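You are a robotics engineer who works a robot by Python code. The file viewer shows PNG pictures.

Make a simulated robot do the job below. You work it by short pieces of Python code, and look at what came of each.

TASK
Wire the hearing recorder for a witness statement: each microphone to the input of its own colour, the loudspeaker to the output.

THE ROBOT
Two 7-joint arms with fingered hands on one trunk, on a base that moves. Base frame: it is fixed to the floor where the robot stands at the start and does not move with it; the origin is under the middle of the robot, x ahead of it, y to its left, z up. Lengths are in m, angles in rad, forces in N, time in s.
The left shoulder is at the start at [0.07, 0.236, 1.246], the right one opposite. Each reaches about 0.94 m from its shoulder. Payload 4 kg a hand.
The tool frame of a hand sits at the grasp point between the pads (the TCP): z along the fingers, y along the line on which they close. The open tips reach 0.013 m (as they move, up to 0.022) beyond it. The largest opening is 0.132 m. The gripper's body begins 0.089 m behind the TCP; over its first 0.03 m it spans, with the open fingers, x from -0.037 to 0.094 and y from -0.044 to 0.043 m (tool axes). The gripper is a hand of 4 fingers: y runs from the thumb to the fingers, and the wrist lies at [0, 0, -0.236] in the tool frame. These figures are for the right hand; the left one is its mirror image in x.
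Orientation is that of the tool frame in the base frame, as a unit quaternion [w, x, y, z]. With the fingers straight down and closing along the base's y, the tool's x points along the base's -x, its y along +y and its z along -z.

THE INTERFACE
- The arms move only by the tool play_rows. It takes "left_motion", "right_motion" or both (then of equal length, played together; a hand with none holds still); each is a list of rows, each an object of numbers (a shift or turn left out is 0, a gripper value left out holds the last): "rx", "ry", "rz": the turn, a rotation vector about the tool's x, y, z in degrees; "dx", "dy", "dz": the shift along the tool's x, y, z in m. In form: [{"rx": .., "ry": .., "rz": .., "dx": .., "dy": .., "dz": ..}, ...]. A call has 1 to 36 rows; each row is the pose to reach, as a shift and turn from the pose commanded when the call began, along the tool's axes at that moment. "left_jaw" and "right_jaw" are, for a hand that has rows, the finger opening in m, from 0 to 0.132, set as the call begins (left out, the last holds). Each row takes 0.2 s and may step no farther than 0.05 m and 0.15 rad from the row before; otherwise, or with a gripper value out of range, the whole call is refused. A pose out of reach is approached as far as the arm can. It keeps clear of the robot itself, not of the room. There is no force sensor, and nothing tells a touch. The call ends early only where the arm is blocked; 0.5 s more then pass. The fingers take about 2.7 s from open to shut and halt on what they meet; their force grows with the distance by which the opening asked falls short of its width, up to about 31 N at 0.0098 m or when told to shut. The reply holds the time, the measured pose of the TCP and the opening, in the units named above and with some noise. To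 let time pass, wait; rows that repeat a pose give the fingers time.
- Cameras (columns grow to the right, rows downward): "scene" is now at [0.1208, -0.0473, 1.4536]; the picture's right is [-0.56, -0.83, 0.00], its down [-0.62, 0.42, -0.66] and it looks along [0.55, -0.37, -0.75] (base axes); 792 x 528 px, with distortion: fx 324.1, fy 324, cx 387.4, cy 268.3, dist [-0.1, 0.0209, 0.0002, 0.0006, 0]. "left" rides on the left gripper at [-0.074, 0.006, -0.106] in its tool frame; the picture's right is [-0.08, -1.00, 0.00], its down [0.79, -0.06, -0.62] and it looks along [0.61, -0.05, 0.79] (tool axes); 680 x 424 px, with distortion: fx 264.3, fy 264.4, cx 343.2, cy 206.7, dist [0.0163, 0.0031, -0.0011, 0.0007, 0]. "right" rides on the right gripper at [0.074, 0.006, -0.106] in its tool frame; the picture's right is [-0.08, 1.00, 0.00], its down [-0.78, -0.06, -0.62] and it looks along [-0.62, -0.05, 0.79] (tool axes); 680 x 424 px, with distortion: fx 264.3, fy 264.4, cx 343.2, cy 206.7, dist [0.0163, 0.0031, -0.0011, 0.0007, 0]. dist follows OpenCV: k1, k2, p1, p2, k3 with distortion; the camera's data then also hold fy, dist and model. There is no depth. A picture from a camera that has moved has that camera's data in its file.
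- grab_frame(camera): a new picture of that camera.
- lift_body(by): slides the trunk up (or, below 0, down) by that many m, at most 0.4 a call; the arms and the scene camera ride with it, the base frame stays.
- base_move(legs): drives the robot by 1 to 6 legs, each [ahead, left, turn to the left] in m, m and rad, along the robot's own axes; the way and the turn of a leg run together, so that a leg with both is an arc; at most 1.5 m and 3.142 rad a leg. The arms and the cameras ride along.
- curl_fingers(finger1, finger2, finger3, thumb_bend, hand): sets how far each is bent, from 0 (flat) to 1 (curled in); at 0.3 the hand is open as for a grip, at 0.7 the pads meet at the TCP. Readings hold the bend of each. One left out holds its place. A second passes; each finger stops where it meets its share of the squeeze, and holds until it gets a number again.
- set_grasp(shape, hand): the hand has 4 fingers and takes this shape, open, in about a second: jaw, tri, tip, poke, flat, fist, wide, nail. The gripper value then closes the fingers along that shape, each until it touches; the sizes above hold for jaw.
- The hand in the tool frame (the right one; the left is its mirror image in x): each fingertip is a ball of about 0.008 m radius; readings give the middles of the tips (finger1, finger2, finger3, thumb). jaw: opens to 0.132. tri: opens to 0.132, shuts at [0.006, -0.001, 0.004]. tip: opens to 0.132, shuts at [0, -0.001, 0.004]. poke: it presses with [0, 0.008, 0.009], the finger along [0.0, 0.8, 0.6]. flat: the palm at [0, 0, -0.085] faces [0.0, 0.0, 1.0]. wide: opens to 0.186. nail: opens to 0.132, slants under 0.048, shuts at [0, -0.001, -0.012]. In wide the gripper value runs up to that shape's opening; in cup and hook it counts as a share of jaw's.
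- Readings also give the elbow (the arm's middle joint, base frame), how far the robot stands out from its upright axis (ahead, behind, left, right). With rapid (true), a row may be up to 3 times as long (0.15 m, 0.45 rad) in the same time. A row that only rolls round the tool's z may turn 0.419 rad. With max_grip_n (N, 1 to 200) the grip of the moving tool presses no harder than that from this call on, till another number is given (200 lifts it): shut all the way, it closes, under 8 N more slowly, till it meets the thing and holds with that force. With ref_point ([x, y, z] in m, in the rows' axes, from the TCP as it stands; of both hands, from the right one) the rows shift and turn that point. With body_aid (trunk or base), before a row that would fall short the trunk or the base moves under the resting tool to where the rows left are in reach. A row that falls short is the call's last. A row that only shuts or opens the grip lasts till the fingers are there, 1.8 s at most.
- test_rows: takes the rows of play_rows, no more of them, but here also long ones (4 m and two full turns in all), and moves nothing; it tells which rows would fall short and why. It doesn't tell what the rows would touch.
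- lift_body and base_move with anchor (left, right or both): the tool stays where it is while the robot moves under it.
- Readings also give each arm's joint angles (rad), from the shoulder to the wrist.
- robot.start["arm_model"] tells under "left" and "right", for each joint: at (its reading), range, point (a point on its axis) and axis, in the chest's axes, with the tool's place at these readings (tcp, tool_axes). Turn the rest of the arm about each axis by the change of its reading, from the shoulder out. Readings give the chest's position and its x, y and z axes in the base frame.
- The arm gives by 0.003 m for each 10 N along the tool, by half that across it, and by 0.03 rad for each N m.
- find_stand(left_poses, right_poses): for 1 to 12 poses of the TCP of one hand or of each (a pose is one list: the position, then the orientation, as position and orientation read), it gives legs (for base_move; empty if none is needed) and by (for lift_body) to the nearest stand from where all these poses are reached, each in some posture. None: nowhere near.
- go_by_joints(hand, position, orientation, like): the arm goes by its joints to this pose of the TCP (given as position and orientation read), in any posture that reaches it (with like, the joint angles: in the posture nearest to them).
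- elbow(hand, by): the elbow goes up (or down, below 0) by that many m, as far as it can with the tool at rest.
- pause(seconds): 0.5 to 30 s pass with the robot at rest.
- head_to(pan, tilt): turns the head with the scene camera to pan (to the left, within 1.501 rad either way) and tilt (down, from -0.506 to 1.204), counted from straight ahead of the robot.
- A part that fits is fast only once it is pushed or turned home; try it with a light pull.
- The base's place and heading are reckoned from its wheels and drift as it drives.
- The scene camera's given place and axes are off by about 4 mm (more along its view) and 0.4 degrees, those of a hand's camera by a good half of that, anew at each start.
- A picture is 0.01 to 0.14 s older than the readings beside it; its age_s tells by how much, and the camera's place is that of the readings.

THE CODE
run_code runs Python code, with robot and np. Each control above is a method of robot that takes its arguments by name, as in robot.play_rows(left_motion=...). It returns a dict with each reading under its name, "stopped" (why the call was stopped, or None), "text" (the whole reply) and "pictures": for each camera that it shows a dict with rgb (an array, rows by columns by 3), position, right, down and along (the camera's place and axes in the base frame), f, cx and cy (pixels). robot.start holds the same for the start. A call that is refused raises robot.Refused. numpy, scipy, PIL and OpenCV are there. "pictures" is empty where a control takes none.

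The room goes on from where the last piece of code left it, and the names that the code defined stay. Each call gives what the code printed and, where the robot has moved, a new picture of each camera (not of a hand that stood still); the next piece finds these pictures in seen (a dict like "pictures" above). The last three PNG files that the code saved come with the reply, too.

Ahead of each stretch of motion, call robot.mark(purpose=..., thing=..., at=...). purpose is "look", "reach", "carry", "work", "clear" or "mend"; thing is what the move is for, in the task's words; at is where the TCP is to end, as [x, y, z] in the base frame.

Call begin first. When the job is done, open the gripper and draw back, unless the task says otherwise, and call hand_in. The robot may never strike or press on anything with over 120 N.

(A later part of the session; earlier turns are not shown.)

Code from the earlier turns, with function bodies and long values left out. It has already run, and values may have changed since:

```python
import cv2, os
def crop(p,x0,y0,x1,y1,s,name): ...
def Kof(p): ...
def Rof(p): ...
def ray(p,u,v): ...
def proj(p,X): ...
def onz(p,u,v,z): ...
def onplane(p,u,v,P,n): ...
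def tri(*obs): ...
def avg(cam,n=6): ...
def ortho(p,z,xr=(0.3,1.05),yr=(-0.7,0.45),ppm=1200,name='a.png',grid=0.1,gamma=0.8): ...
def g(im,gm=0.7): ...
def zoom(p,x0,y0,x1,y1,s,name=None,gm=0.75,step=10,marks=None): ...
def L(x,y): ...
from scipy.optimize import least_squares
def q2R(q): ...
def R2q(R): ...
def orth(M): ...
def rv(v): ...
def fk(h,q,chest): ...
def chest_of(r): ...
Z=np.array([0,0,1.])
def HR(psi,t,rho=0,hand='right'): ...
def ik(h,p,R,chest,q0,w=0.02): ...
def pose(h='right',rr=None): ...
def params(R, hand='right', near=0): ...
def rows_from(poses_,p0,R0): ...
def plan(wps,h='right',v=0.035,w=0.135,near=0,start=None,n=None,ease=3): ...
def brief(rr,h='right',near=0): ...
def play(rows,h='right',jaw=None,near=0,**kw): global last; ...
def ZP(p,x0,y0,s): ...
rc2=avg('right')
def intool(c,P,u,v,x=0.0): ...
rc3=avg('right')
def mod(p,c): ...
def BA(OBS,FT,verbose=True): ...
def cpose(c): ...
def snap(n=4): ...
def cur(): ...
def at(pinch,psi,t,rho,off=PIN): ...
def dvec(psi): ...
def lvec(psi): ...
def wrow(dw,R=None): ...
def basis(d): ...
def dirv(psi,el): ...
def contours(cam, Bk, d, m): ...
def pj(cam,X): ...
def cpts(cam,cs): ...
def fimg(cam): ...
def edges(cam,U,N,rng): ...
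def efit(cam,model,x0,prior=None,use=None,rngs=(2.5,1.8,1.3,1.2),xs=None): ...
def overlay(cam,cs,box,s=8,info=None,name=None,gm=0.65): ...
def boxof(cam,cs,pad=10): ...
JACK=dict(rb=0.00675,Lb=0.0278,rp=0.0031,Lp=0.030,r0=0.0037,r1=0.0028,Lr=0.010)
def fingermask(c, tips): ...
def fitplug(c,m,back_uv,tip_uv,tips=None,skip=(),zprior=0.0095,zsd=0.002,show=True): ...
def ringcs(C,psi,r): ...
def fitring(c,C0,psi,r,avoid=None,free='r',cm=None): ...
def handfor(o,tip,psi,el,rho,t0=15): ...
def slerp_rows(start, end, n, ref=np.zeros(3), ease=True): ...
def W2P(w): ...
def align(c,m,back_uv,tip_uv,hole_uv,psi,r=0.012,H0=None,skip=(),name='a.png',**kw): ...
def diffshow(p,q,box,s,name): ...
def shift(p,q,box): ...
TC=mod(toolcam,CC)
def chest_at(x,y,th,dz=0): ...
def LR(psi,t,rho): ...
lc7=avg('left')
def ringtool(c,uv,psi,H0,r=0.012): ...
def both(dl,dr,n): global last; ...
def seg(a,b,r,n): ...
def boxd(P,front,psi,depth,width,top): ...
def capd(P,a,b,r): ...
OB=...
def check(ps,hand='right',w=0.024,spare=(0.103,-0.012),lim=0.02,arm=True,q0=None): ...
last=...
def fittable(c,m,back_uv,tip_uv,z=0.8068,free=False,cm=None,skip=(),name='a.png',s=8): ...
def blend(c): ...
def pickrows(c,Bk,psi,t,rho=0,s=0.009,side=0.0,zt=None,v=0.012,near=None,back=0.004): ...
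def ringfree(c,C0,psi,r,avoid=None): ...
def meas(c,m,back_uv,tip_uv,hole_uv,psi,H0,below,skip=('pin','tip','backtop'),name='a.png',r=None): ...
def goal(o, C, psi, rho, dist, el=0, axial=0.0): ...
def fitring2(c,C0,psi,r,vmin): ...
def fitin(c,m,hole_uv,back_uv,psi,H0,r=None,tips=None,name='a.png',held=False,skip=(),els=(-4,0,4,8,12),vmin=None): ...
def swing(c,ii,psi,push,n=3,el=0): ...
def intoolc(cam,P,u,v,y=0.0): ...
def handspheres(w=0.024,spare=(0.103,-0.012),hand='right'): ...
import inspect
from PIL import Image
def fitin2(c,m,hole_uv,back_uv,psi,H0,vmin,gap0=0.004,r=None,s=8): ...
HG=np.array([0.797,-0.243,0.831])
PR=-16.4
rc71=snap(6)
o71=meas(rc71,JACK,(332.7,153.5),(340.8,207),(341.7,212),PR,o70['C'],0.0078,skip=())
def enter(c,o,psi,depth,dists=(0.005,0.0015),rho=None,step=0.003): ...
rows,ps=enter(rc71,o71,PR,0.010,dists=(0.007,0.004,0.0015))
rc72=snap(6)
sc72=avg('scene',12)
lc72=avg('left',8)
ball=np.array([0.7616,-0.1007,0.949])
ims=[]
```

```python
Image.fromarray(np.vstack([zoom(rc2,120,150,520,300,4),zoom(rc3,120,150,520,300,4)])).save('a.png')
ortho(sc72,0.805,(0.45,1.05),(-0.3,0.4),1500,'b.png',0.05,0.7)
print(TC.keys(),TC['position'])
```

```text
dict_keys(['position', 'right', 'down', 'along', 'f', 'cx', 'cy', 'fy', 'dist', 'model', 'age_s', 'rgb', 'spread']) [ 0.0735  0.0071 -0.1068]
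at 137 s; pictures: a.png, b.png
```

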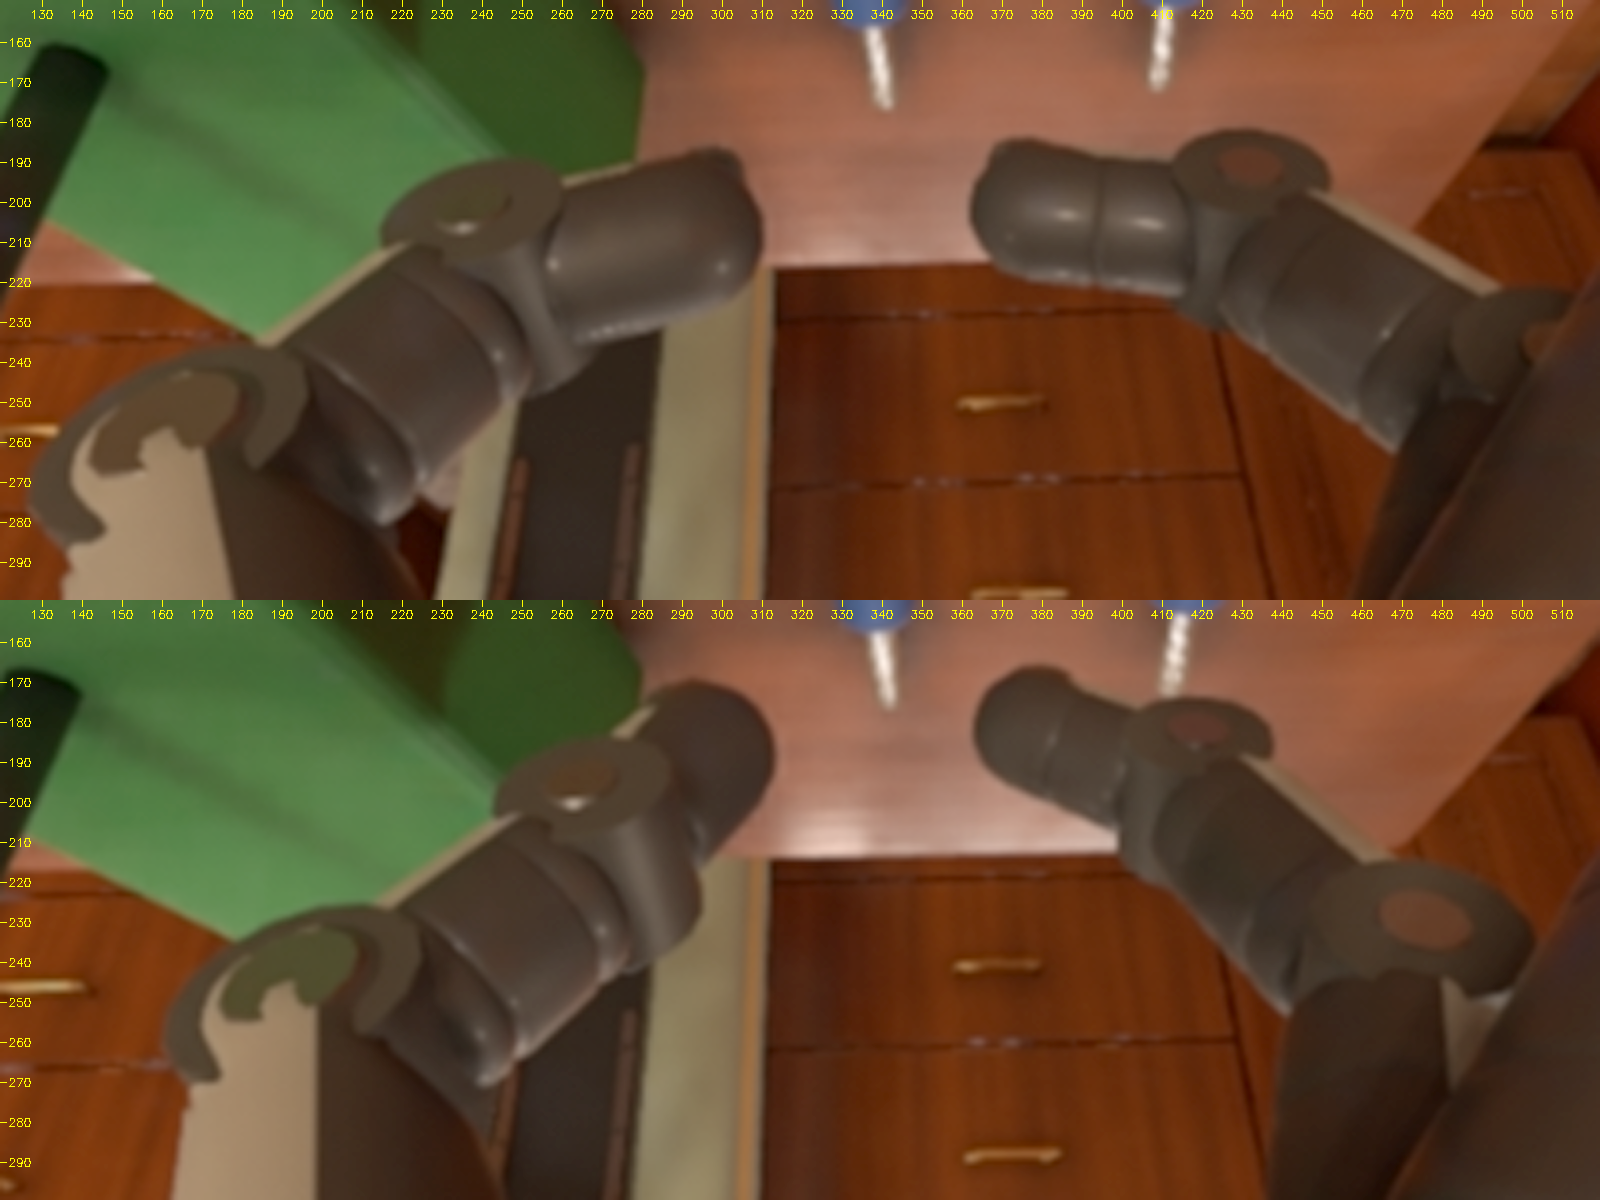

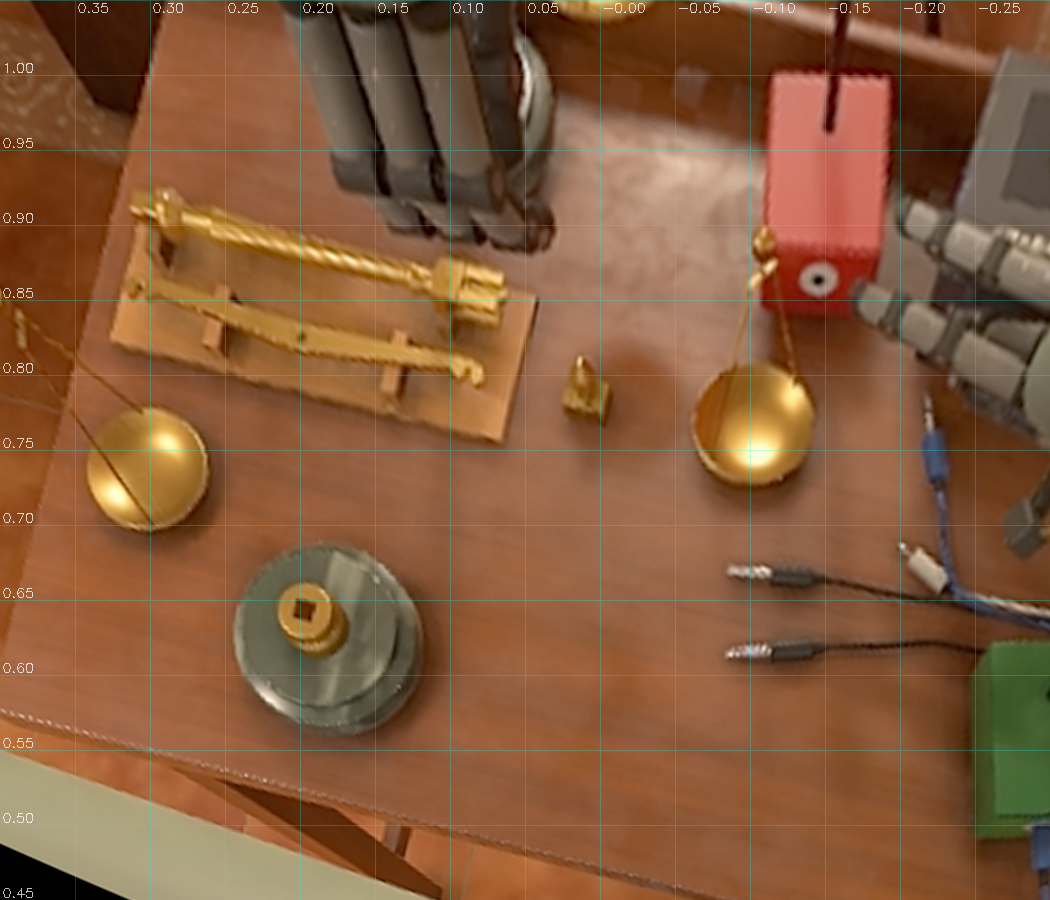

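```python
for nm,uv,x in [('tD nail',(238,201.5),0.012),('tD tip',(265,196),0.012),('fD nail',(432,191.5),0.01),('fD tip',(419,181.5),0.01),('tP nail',(162,253),0.013),('tP tip',(193,241),0.013),('fP nail',(510,237),0.011),('fP tip',(476,229),0.011),('t nail tip',(302,187),0.006),('f nail tip',(369,185),0.005),('t ball',(291,210),0),('f ball',(379,202),0),('t ball tip',(294,188.5),0),('f ball tip',(380,183),0)]:
    print(nm,(onplane(TC,*uv,[x,0,0],[1,0,0])*1000).round(1))
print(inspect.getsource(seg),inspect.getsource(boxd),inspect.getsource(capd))
pL,RL=pose('left');print(pL,params(RL,'left',255))
ball=np.array([0.7616,-0.1007,0.949])
def atL(P,psi,t,rho,off=np.array([0,-0.001,0.0045])):
    return list(np.array(P)-HR(psi,t,rho,'left')@off)+[psi,t,rho]
wL=atL(ball+[0,0.004,0.04],265,8,0)
rowsL,psL=plan([wL],'left',near=255,v=0.03);print(len(rowsL));check(psL,'left',w=0.04,spare=None,lim=0.06)
print(robot.test_rows(left_motion=rowsL)['text'][:300])
```

```text
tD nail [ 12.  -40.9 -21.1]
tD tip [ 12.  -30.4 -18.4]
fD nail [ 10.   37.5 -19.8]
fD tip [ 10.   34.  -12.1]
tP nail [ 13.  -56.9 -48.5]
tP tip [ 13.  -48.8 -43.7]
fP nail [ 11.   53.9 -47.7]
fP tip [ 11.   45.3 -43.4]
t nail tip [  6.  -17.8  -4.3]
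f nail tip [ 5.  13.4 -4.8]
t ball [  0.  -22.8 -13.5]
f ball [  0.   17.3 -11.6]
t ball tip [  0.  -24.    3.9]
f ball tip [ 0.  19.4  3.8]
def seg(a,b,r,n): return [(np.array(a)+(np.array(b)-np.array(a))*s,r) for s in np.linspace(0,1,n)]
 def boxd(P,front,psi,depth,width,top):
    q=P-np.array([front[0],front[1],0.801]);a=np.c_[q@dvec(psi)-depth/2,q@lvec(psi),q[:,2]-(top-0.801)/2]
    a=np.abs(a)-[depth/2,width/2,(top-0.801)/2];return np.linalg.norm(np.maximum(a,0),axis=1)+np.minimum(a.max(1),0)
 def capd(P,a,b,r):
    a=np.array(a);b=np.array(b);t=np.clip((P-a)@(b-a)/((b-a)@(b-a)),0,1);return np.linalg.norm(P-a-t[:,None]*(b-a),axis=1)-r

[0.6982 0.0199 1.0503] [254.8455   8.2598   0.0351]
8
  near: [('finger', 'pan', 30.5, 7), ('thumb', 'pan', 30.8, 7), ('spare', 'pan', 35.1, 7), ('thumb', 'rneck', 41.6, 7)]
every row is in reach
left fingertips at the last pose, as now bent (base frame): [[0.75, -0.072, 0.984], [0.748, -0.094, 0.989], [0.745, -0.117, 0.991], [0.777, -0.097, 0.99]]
at 137 s; pictures: scene
```

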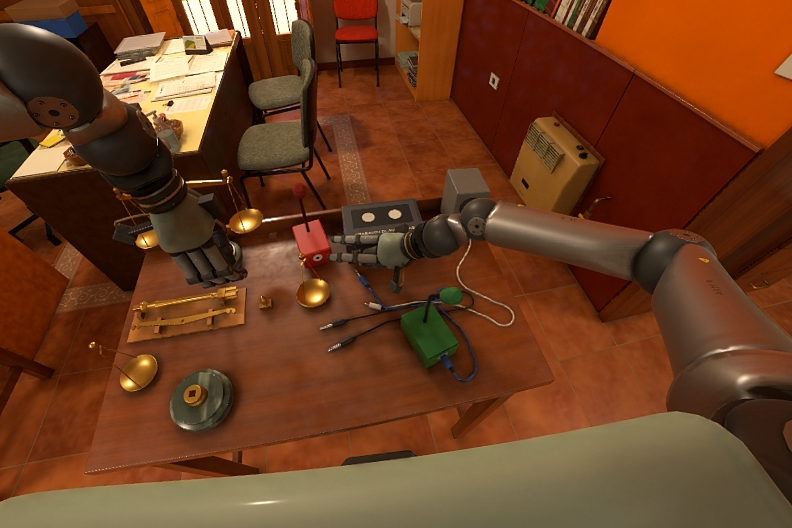

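```python
robot.mark(purpose='reach',thing='loose scale pan in the way',at=list(wL[:3]))
play(rowsL,'left',jaw=0.034,near=255)
lc73=avg('left',8);sc73=avg('scene',8)
u,v=pj(lc73,ball)[0];print(u,v)
zoom(lc73,270,90,420,230,6,'a.png',marks=[(u,v)]);
```

```text
t 139.3 stopped None left [ 0.762  -0.0952  0.9933] [264.8   8.1   0.4] w 0.0331 q [2.021, 0.517, -2.042, 1.752, -1.115, 0.347, -0.084] elbow [0.6635, 0.215, 1.3721] chest [0.2016, -0.0303, 1.2463]
  tips [[-0.0225, 0.0248, 0.0052], [0.0001, 0.0243, 0.0045], [0.0231, 0.0246, 0.006], [-0.0004, -0.0273, 0.0039]] [0.59, 0.6, 0.6, 0.6]
  > left joints allow a turn about the tool's z of: [3.142, -3.142]
344.7927040680284 150.62243240629965
at 139 s; pictures: scene, left, a.png
```

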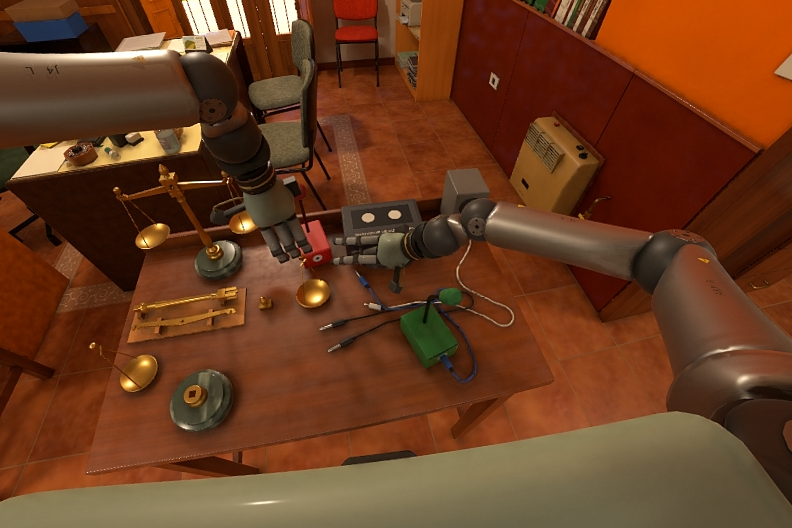

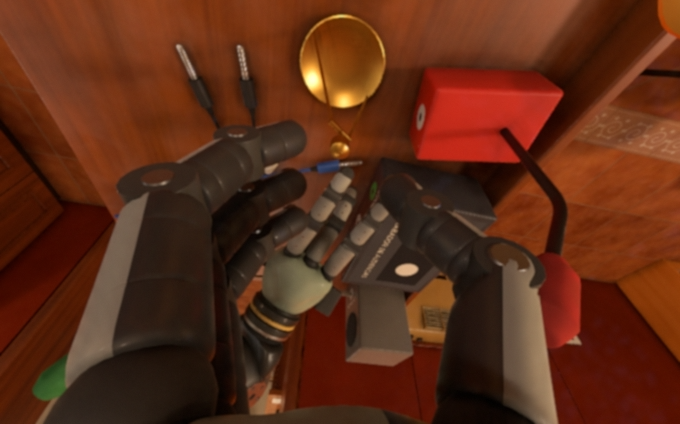

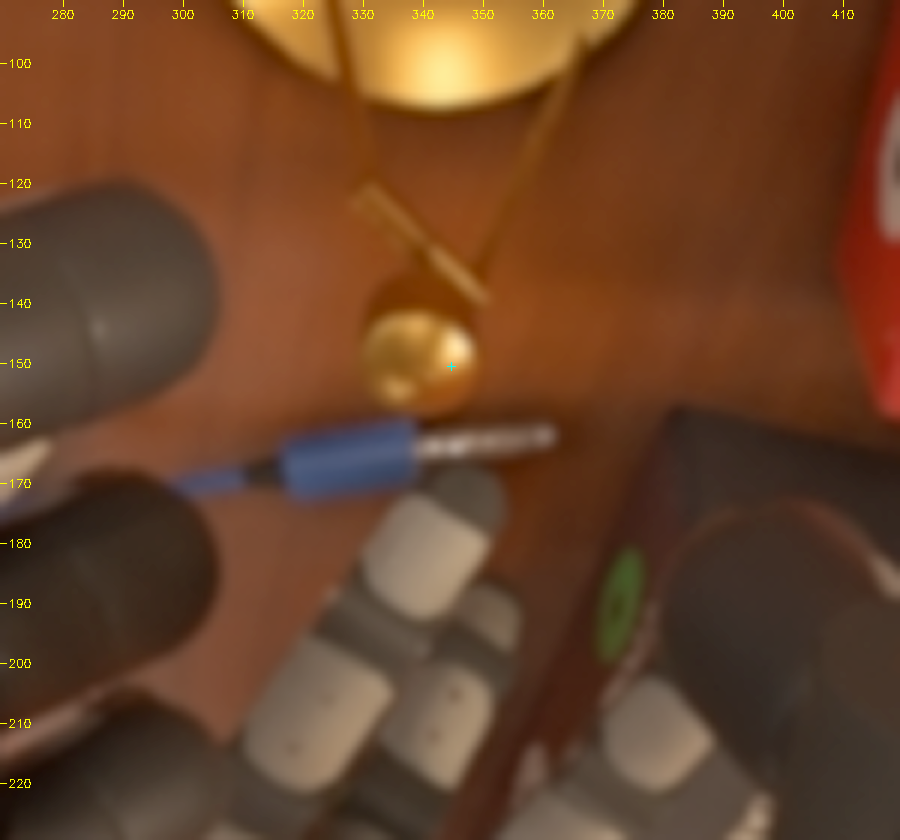

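```python
pL,RL=pose('left')
print('tips predicted',pj(lc73,pL+np.array(last['left_fingertips'])@RL.T).round(1))
print(tri((lc73,340,147),(sc72,300.6,256)),tri((lc73,340,147),(lc7,161.5,102.5)),tri((lc73,340,147),(sc72,300.6,256),(lc7,161.5,102.5)))
print('bar',tri((lc73,340,130),(lc7,174,95)),tri((lc73,340,130),(sc72,303,261.3)))
print('cam in tool',RL.T@(lc73['position']-pL))
zoom(lc73,255,150,440,240,8,'a.png',marks=pj(lc73,pL+np.array(last['left_fingertips'])@RL.T));
zoom(lc73,315,110,365,165,16,'b.png',gm=0.6);
```

```text
tips predicted [[293.9 142. ]
 [296.5 185.2]
 [297.6 218.2]
 [399.3 191.8]]
(array([ 0.7593, -0.1005,  0.9476]), [0.0014, 0.0014]) (array([ 0.7603, -0.0986,  0.9478]), [0.0017, 0.0017]) (array([ 0.7603, -0.0999,  0.9479]), [0.0019, 0.0016, 0.002])
bar (array([ 0.7603, -0.0986,  0.9278]), [0.0019, 0.0019]) (array([ 0.7595, -0.1008,  0.9287]), [0.0024, 0.0024])
cam in tool [-0.0744  0.0064 -0.1055]
at 139 s; pictures: a.png, b.png
```

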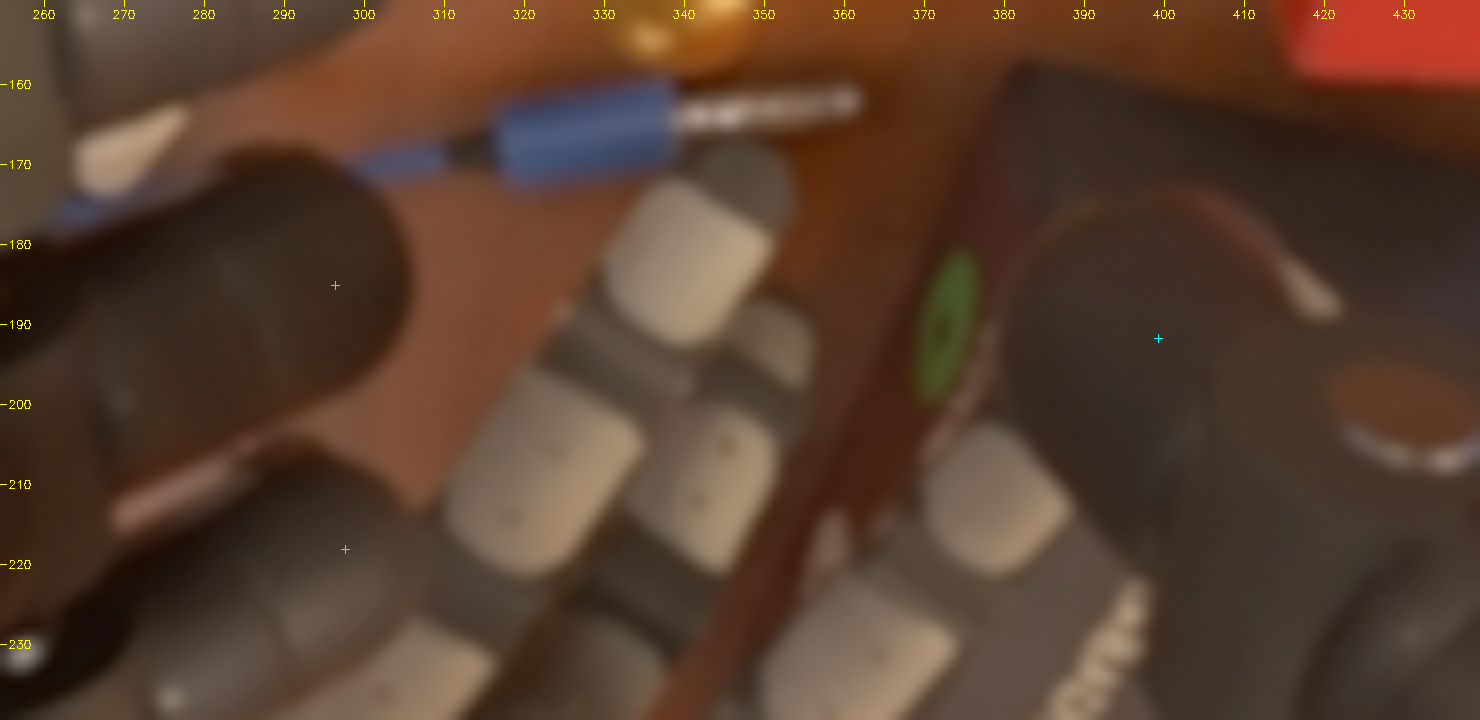

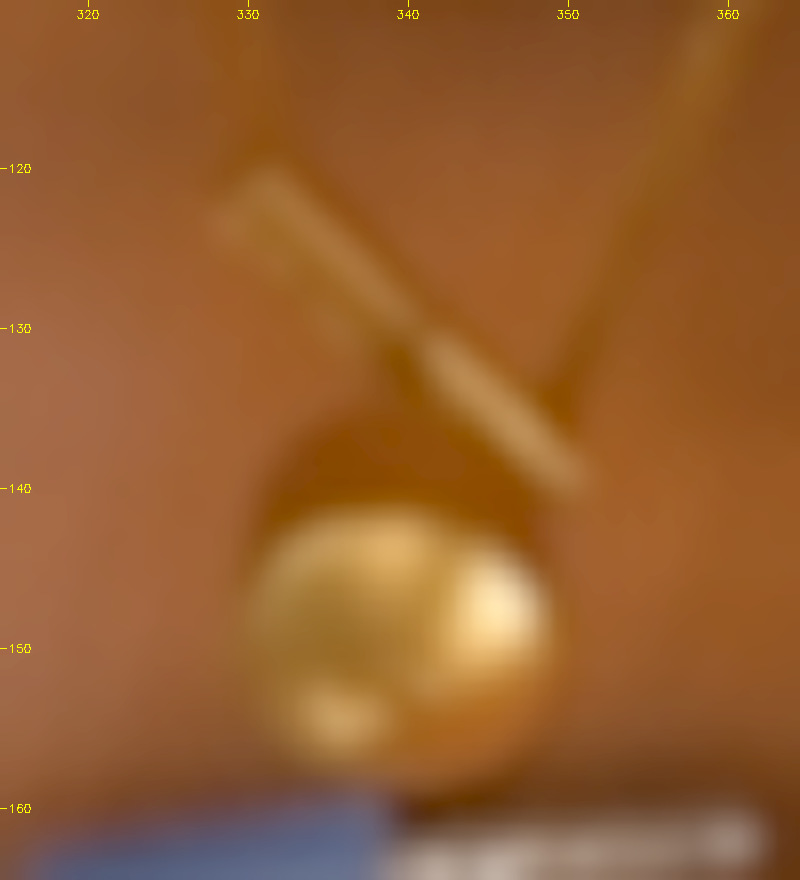

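```python
knob=onz(lc73,340,146,0.9465);print(knob)
wL=atL(knob,265,8,0,off=np.array([0,0.0015,0.0035]))
w0=list(wL);w0[2]+=0.018
rowsL,psL=plan([w0,wL],'left',near=255,v=0.012);print(len(rowsL))
robot.mark(purpose='reach',thing='loose scale pan in the way',at=list(wL[:3]))
play(rowsL,'left',jaw=0.026,near=255)
lc74=avg('left',8);sc74=avg('scene',8)
zoom(lc74,280,120,420,240,7,'a.png');zoom(sc74,270,225,335,290,12,'b.png');
```

```text
[ 0.7586 -0.099   0.9465]
7
t 141.1 stopped None left [ 0.7605 -0.097   0.9503] [265.3   8.   -0.2] w 0.026 q [1.939, 0.499, -2.059, 1.731, -1.073, 0.284, -0.082] elbow [0.6745, 0.2074, 1.3473] chest [0.2017, -0.0303, 1.2463]
  tips [[-0.0228, 0.0211, 0.0044], [-0.0001, 0.0207, 0.0051], [0.0228, 0.0212, 0.0049], [-0.0002, -0.0224, 0.0042]] [0.62, 0.63, 0.62, 0.62]
  > left joints allow a turn about the tool's z of: [3.142, -3.142]
at 141 s; pictures: scene, left, a.png, b.png
```

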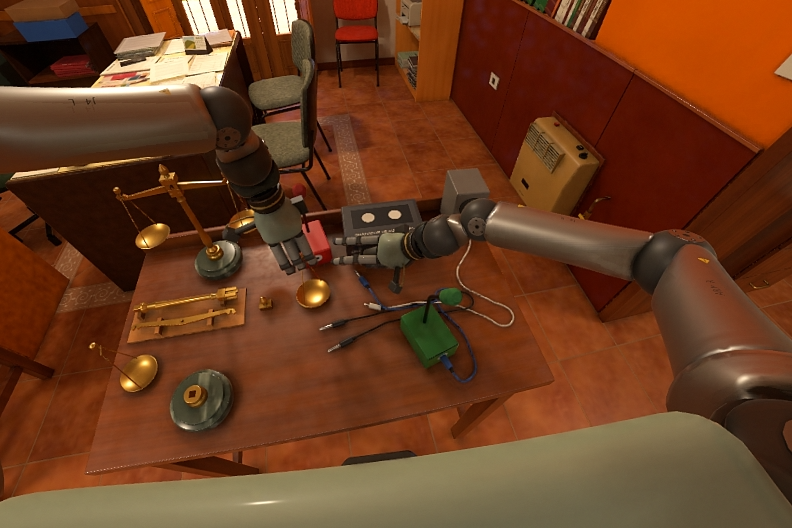

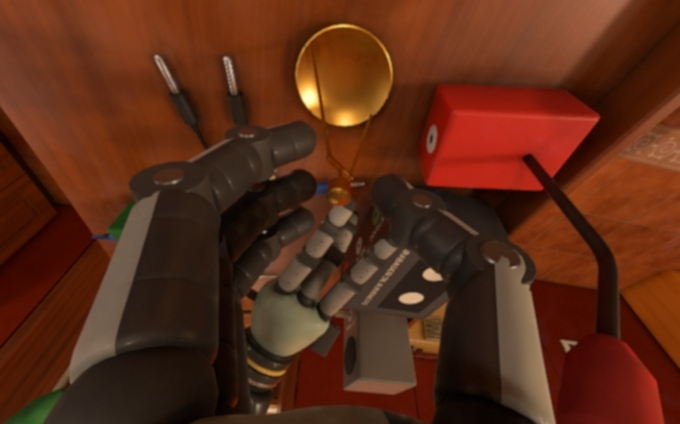

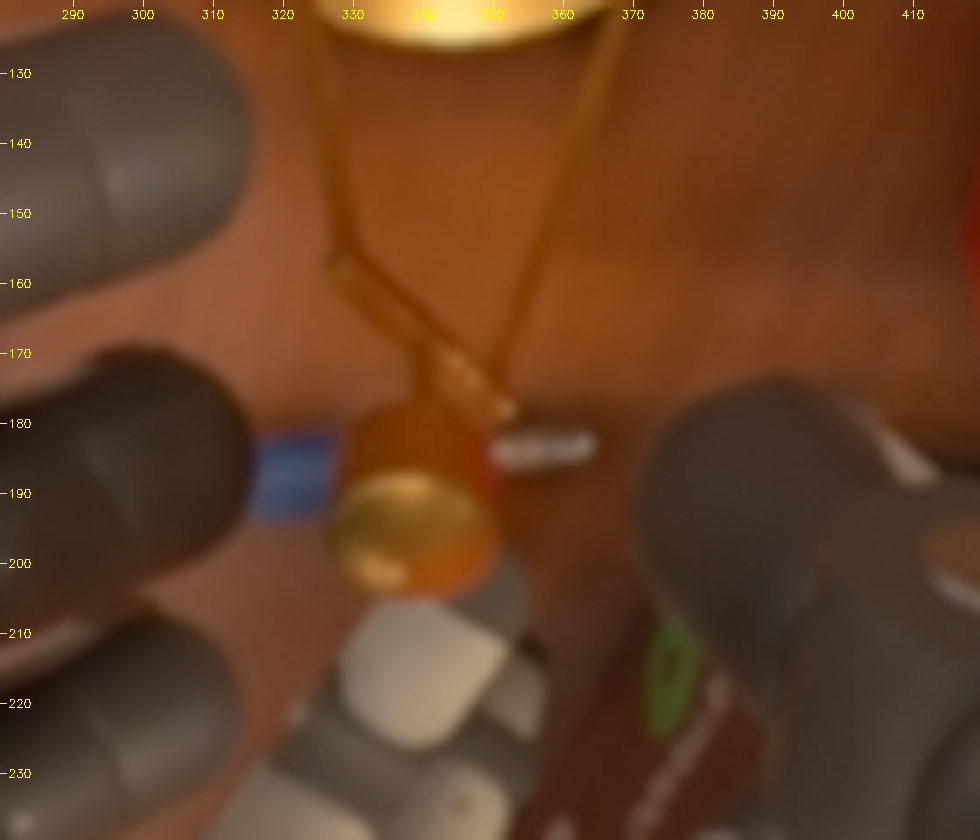

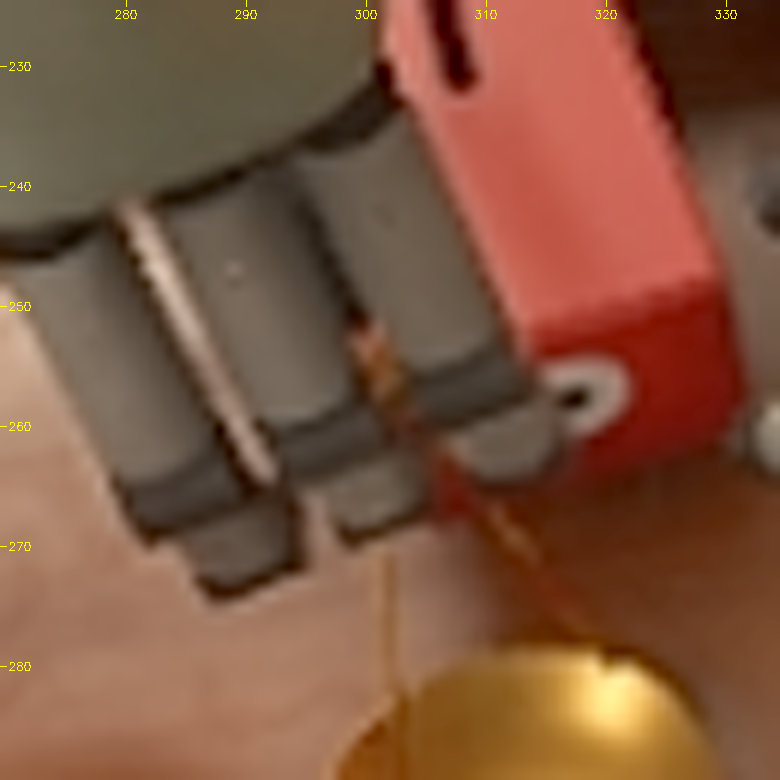

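```python
pL,RL=pose('left')
X,e=tri((lc73,339.5,147),(lc74,338.5,190.5));print(X,e)
X2,e=tri((lc73,340,130),(lc74,339.5,168));print('bar',X2,e)
camt=np.array([-0.0744,0.0064,-0.1055])
for P_ in (X,onz(lc74,338.5,190.5,0.947)): print((RL.T@(P_-lc74['position'])+camt)*1000)
mid=onplane(lc74,343,188.4,lc74['position']+RL@(-camt),RL[:,0]);print('pinch',(RL.T@(mid-lc74['position'])+camt)*1000)
print('dist',np.linalg.norm(X-lc73['position'])*20/264.3,np.linalg.norm(X-lc74['position'])*23.7/264.3)
```

```text
[ 0.7582 -0.1019  0.9432] [0.0, 0.0]
bar [ 0.7584 -0.098   0.9292] [0.0, 0.0]
[3.4377 2.9882 8.3342]
[0.5037 3.0991 4.044 ]
pinch [-0.      0.88    5.4395]
dist 0.01308384941251324 0.012369561833046836
at 141 s; pictures: none, as the robot has not moved
```

```python
r_=dict(dx=0.0012,dy=0.002,dz=0.0008)
play([r_,r_,r_],'left',jaw=0.0,near=255,max_grip_n=7)
lc75=avg('left',6)
diffshow(lc74,lc75,(290,100,400,230),6,'a.png')
```

```text
t 142.2 stopped None left [ 0.7576 -0.0996  0.9518] [265.3   8.   -0.2] w 0.0033 q [1.939, 0.499, -2.056, 1.74, -1.075, 0.281, -0.073] elbow [0.6717, 0.2051, 1.3494] chest [0.2016, -0.0303, 1.2463]
  tips [[-0.023, 0.0078, 0.0057], [0.0004, 0.0126, 0.0065], [0.0227, 0.0098, 0.005], [0.0001, -0.0133, 0.0048]] [0.7, 0.66, 0.69, 0.69]
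  > left joints allow a turn about the tool's z of: [3.142, -3.142]
at 142 s; pictures: scene, left, a.png
```

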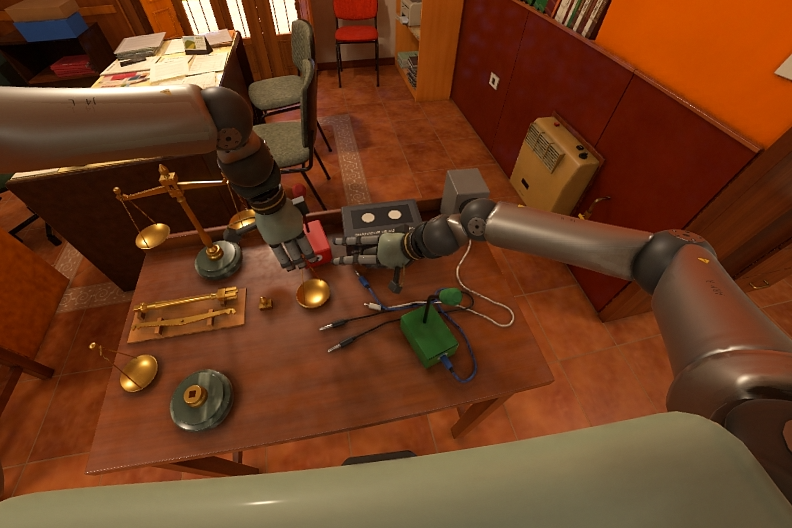

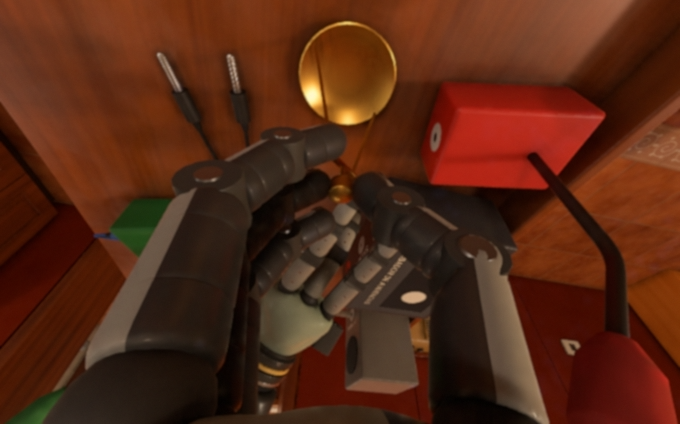

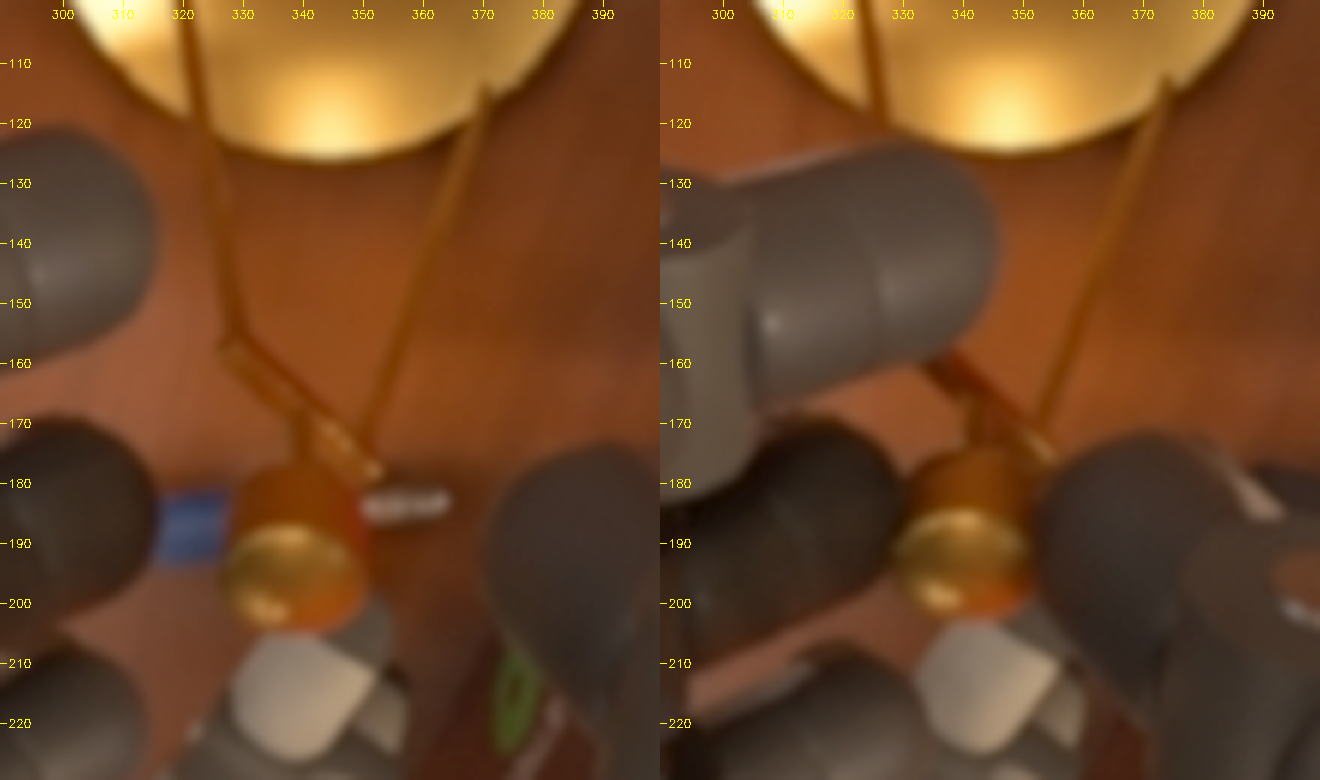

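```python
pan_home=pose('left');RL=pan_home[1]
robot.mark(purpose='carry',thing='loose scale pan in the way',at=list(pan_home[0]+[0,0,0.012]))
play([wrow(Z*z,RL) for z in (0.001,0.003,0.006,0.009,0.012)],'left',near=255)
lc76=avg('left',6)
diffshow(lc75,lc76,(280,10,420,230),4,'a.png')
print(shift(lc75,lc76,(325,45,375,105)),shift(lc75,lc76,(331,178,351,202)))
```

```text
t 143.5 stopped None left [ 0.758  -0.0993  0.9607] [265.3   8.   -0.2] w 0.0015 q [1.955, 0.501, -2.046, 1.74, -1.089, 0.298, -0.073] elbow [0.6719, 0.2082, 1.3544] chest [0.2017, -0.0303, 1.2463]
  tips [[-0.023, 0.0024, 0.0033], [0.0002, 0.0136, 0.0071], [0.0243, 0.0049, 0.0042], [0.0, -0.0105, 0.002]] [0.73, 0.66, 0.71, 0.69]
  > left joints allow a turn about the tool's z of: [3.142, -3.142]
[0.34 0.03] [-3.06 -0.  ]
at 144 s; pictures: scene, left, a.png
```

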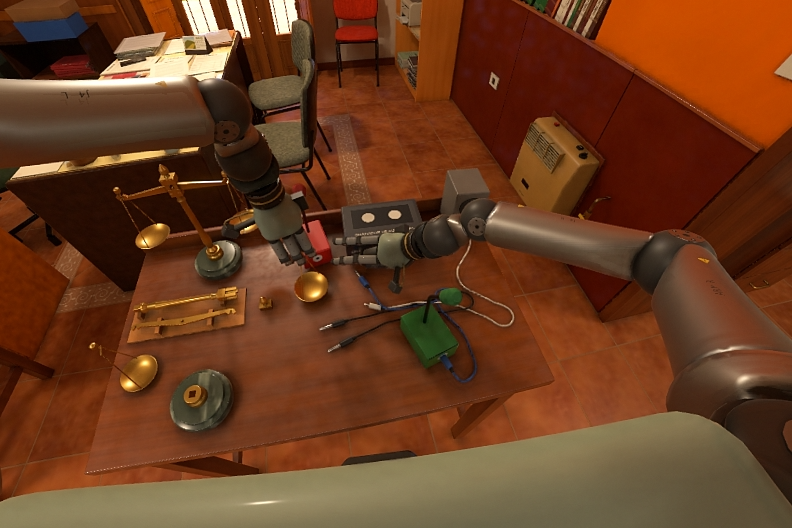

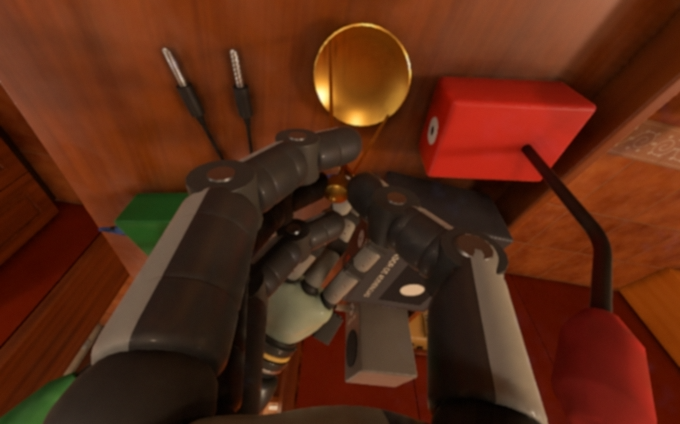

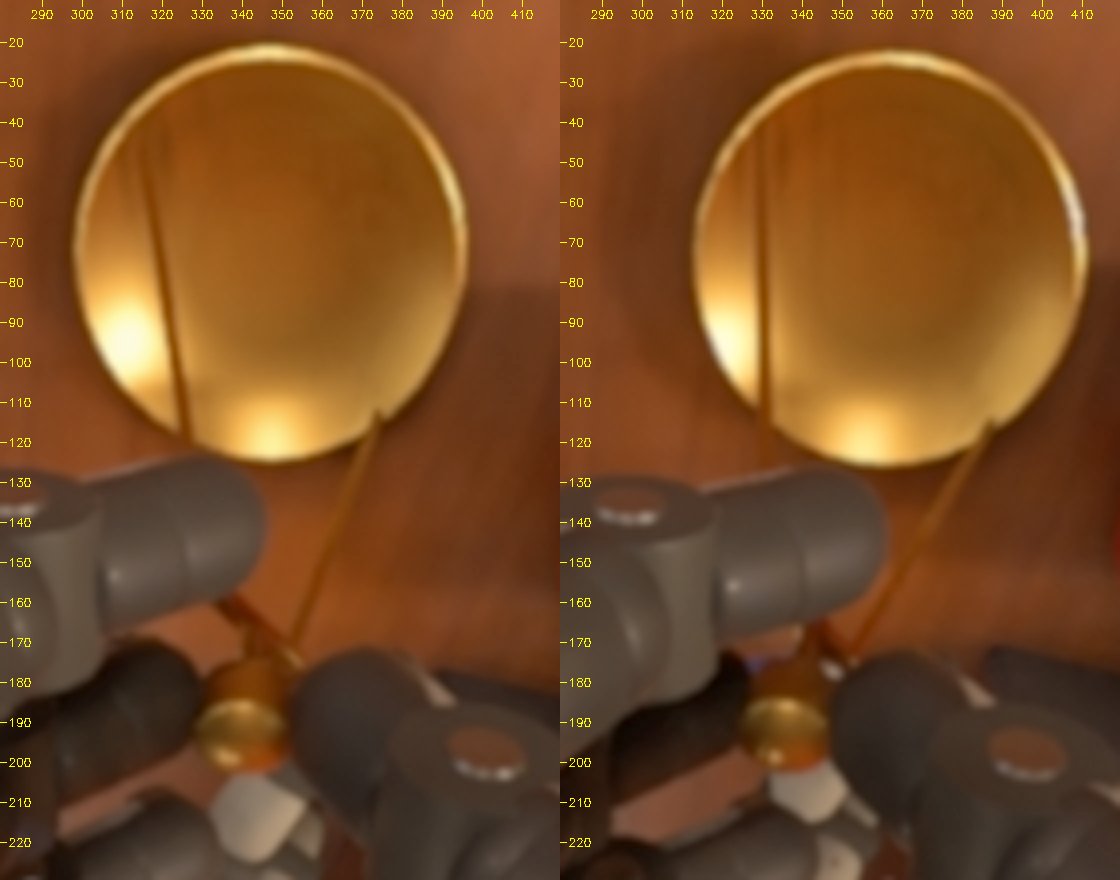

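```python
_tipspheres=handspheres
def nailspheres(w=0.024,spare=(0.103,-0.012),hand='right'):
    H=_tipspheres(w,spare,hand);e=(w-0.025)/2
    tB=np.array([0,-0.023-e,-0.012]);tD=np.array([0,-0.0425-e*0.95,-0.0205]);tP=np.array([0,-0.057-e*0.5,-0.048])
    H['thumb']=seg(tB,tD,0.0092,4)+seg(tD-[.004,0,0],tD+[.004,0,0],0.011,2)+seg(tD,tP,0.0105,4)+seg(tP-[.004,0,0],tP+[.004,0,0],0.012,2)+seg(tP,[0,-0.03,-0.088],0.012,4)
    fB=np.array([0,0.018+e,-0.012]);fD=np.array([0,0.0375+e*0.95,-0.020]);fP=np.array([0,0.054+e*0.5,-0.048])
    H['finger']=seg(fB,fD,0.0083,4)+seg(fD,fP,0.0098,4)+seg(fP,[0,0.03,-0.088],0.0105,4)
    return H
def checkn(*a,**k):
    global handspheres
    handspheres=nailspheres
    try: return check(*a,**k)
    finally: handspheres=_tipspheres
PINN=np.array([0,-0.0025,-0.0115])
OB['pan0']=OB.pop('pan') if 'pan' in OB else OB['pan0']
pan0=OB.pop('pan0')
for t_,r_ in [(3,5),(3,12),(8,12),(3,20),(10,20),(10,30)]:
    for gap,sp in [(0.0,(0.078,0.004)),(0.0,(0.103,-0.012))]:
        w=at(HG-dvec(PR)*(0.028-0.009+gap),PR,t_,r_,PINN);print(t_,r_,sp,end='');checkn([W2P(w)],w=0.011,spare=sp,lim=0.015,arm=False)
Bk,psb=fittable(rc72,JACK,(284,79.5),(329,134),name='b.png',skip=('tip','pin'))
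print(onz(lc73,317,167.5,0.8068),onz(lc73,362,162,0.8068))
```

```text
3 5 (0.078, 0.004)  near: [('spare', 'rec', -1.1, 0), ('spare', 'rmic', 5.7, 0), ('thumb', 'rec', 6.7, 0), ('spare', 'table', 10.9, 0), ('finger', 'rec', 11.9, 0)]
3 5 (0.103, -0.012)  near: [('spare', 'rmic', 1.0, 0), ('spare', 'rec', 5.9, 0), ('thumb', 'rec', 6.7, 0), ('finger', 'rec', 11.9, 0)]
3 12 (0.078, 0.004)  near: [('spare', 'rec', -4.3, 0), ('spare', 'rmic', 5.6, 0), ('thumb', 'rec', 6.7, 0), ('finger', 'rec', 11.9, 0), ('body', 'rec', 14.4, 0)]
3 12 (0.103, -0.012)  near: [('spare', 'rmic', 1.6, 0), ('spare', 'rec', 6.4, 0), ('thumb', 'rec', 6.7, 0), ('finger', 'rec', 11.9, 0), ('body', 'rec', 14.4, 0)]
8 12 (0.078, 0.004)  near: [('spare', 'rec', -2.5, 0), ('spare', 'rmic', 4.6, 0), ('thumb', 'rec', 7.5, 0), ('finger', 'rec', 12.6, 0)]
8 12 (0.103, -0.012)  near: [('spare', 'rmic', 2.1, 0), ('thumb', 'rec', 7.5, 0), ('spare', 'rec', 7.9, 0), ('finger', 'rec', 12.6, 0)]
3 20 (0.078, 0.004)  near: [('spare', 'rec', -2.8, 0), ('spare', 'rmic', 5.9, 0), ('thumb', 'rec', 6.7, 0), ('body', 'rec', 10.5, 0), ('finger', 'rec', 11.9, 0)]
3 20 (0.103, -0.012)  near: [('spare', 'rec', 6.6, 0), ('thumb', 'rec', 6.7, 0), ('spare', 'rmic', 9.5, 0), ('body', 'rec', 10.5, 0), ('finger', 'rec', 11.9, 0)]
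10 20 (0.078, 0.004)  near: [('spare', 'rec', -2.5, 0), ('spare', 'rmic', 4.6, 0), ('thumb', 'rec', 7.8, 0), ('finger', 'rec', 12.9, 0)]
10 20 (0.103, -0.012)  near: [('thumb', 'rec', 7.8, 0), ('spare', 'rec', 9.7, 0), ('spare', 'rmic', 11.9, 0), ('finger', 'rec', 12.9, 0)]
10 30 (0.078, 0.004)  near: [('spare', 'rec', -2.1, 0), ('spare', 'rmic', 7.3, 0), ('thumb', 'rec', 7.8, 0), ('thumb', 'table', 9.4, 0), ('body', 'rec', 12.5, 0), ('finger', 'rec', 12.9, 0)]
10 30 (0.103, -0.012)  near: [('thumb', 'rec', 7.8, 0), ('thumb', 'table', 9.4, 0), ('spare', 'rec', 11.2, 0), ('body', 'rec', 12.5, 0), ('finger', 'rec', 12.9, 0)]
back [ 0.7255 -0.2228] heading 6.9
[ 0.723  -0.2239  0.8068] [ 0.7824 -0.2155  0.8068]
at 144 s; pictures: b.png
```

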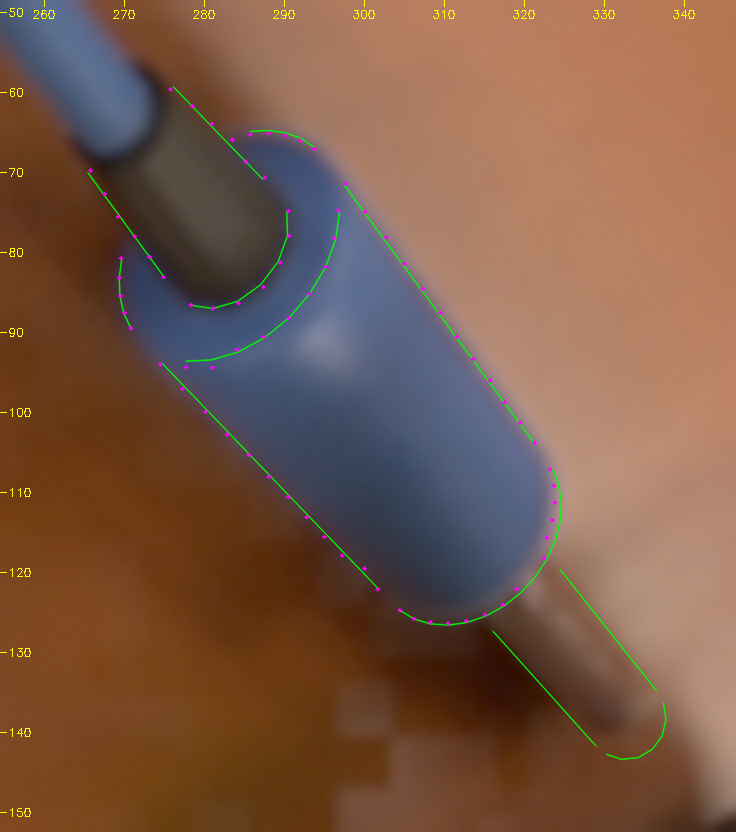

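```python
pL,RL=pose('left');aL=params(RL,'left',265)
N=14
rowsL,psL=plan([[pL[0]-0.012,pL[1]+0.008,pL[2]+0.012,*aL],[0.708,-0.045,pL[2]+0.014,*aL],[0.678,0.058,pL[2]-0.002,*aL]],'left',near=265,n=N,ease=4)
panD=psL[-1][0]-pL+Z*0.012   # commanded shift of the pan from its home
P=Bk+0.007*dvec(psb);wpre=at(P,psb,3,1,PINN);wpre[2]=0.848
p0,R0=pose();a0=params(R0,near=0)
rowsR,psR=plan([[0.748,-0.238,0.858,-13,20,38],[0.737,-0.23,0.862,-3,10,22],wpre],near=0,n=N-2,ease=3)
rowsR=[dict(dx=0,dy=0,dz=0)]*2+rowsR;psR=[(p0,R0)]*2+psR
check(psR,spare=(0.103,-0.012),lim=0.03)
H=handspheres(0.024);S=np.array([a for v in H.values() for a,r in v]);Sr=np.array([r for v in H.values() for a,r in v])
print('right hand to moving pan',[round(float((pan0(p+S@R.T-(pl-pL+Z*0.012))-Sr).min())*1000) for (p,R),(pl,_) in zip(psR,psL)])
print('steps',max(np.linalg.norm(psL[i+1][0]-psL[i][0]) for i in range(N-1)))
robot.mark(purpose='carry',thing='loose scale pan in the way',at=list(psL[-1][0]))
last=robot.play_rows(left_motion=rowsL,right_motion=rowsR,right_jaw=0.06);brief(last);brief(last,'left',265)
robot.mark(purpose='mend',thing='plug of the green microphone lead',at=list(wpre[:3]))
last=robot.set_grasp(shape='nail',hand='right');brief(last)
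rc77=snap(6);lc77=avg('left',4)
zoom(rc77,270,60,420,220,6,'a.png');
```

```text
near: [('thumb', 'table', 17.0, 0), ('thumb', 'rec', 23.9, 0), ('finger', 'rec', 24.9, 0)]
right hand to moving pan [34, 35, 40, 49, 60, 70, 81, 92, 102, 111, 117, 122, 126, 128]
steps 0.018895128742080165
t 147.6 stopped None right [ 0.733  -0.2185  0.8464] [7.  2.8 0.6] w 0.06 q [1.607, 0.133, -1.913, 1.351, -1.203, 0.08, 0.782] elbow [0.5137, -0.4033, 1.2485] chest [0.2033, -0.0292, 1.2462]
  tips [[0.0225, 0.1025, -0.0121], [0.0008, 0.0382, 0.0044], [-0.0232, 0.1019, -0.0121], [0.0003, -0.0402, 0.0034]] [0.0, 0.52, 0.0, 0.52]
t 147.6 stopped None left [0.6797 0.0585 0.9585] [265.4   8.   -0.2] w 0.0009 q [2.101, 0.991, -2.135, 2.246, -1.171, 0.171, -0.105] elbow [0.6134, 0.3715, 1.3407] chest [0.2033, -0.0292, 1.2462]
  tips [[-0.023, 0.0024, 0.0033], [0.0002, 0.0136, 0.0071], [0.0243, 0.0049, 0.0042], [0.0, -0.0105, 0.002]] [0.73, 0.66, 0.71, 0.69]
t 148.5 stopped None right [ 0.7331 -0.2182  0.8465] [7.  2.8 0.6] w 0.1319 q [1.607, 0.133, -1.913, 1.349, -1.203, 0.08, 0.782] elbow [0.5137, -0.4033, 1.2485] chest [0.2033, -0.0291, 1.2462]
  tips [[0.0225, 0.1025, -0.0121], [0.0004, 0.073, 0.006], [-0.0232, 0.1019, -0.0121], [0.0003, -0.0734, 0.0042]] [0.0, 0.3, 0.0, 0.31]
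at 149 s; pictures: scene, right, left, a.png
```

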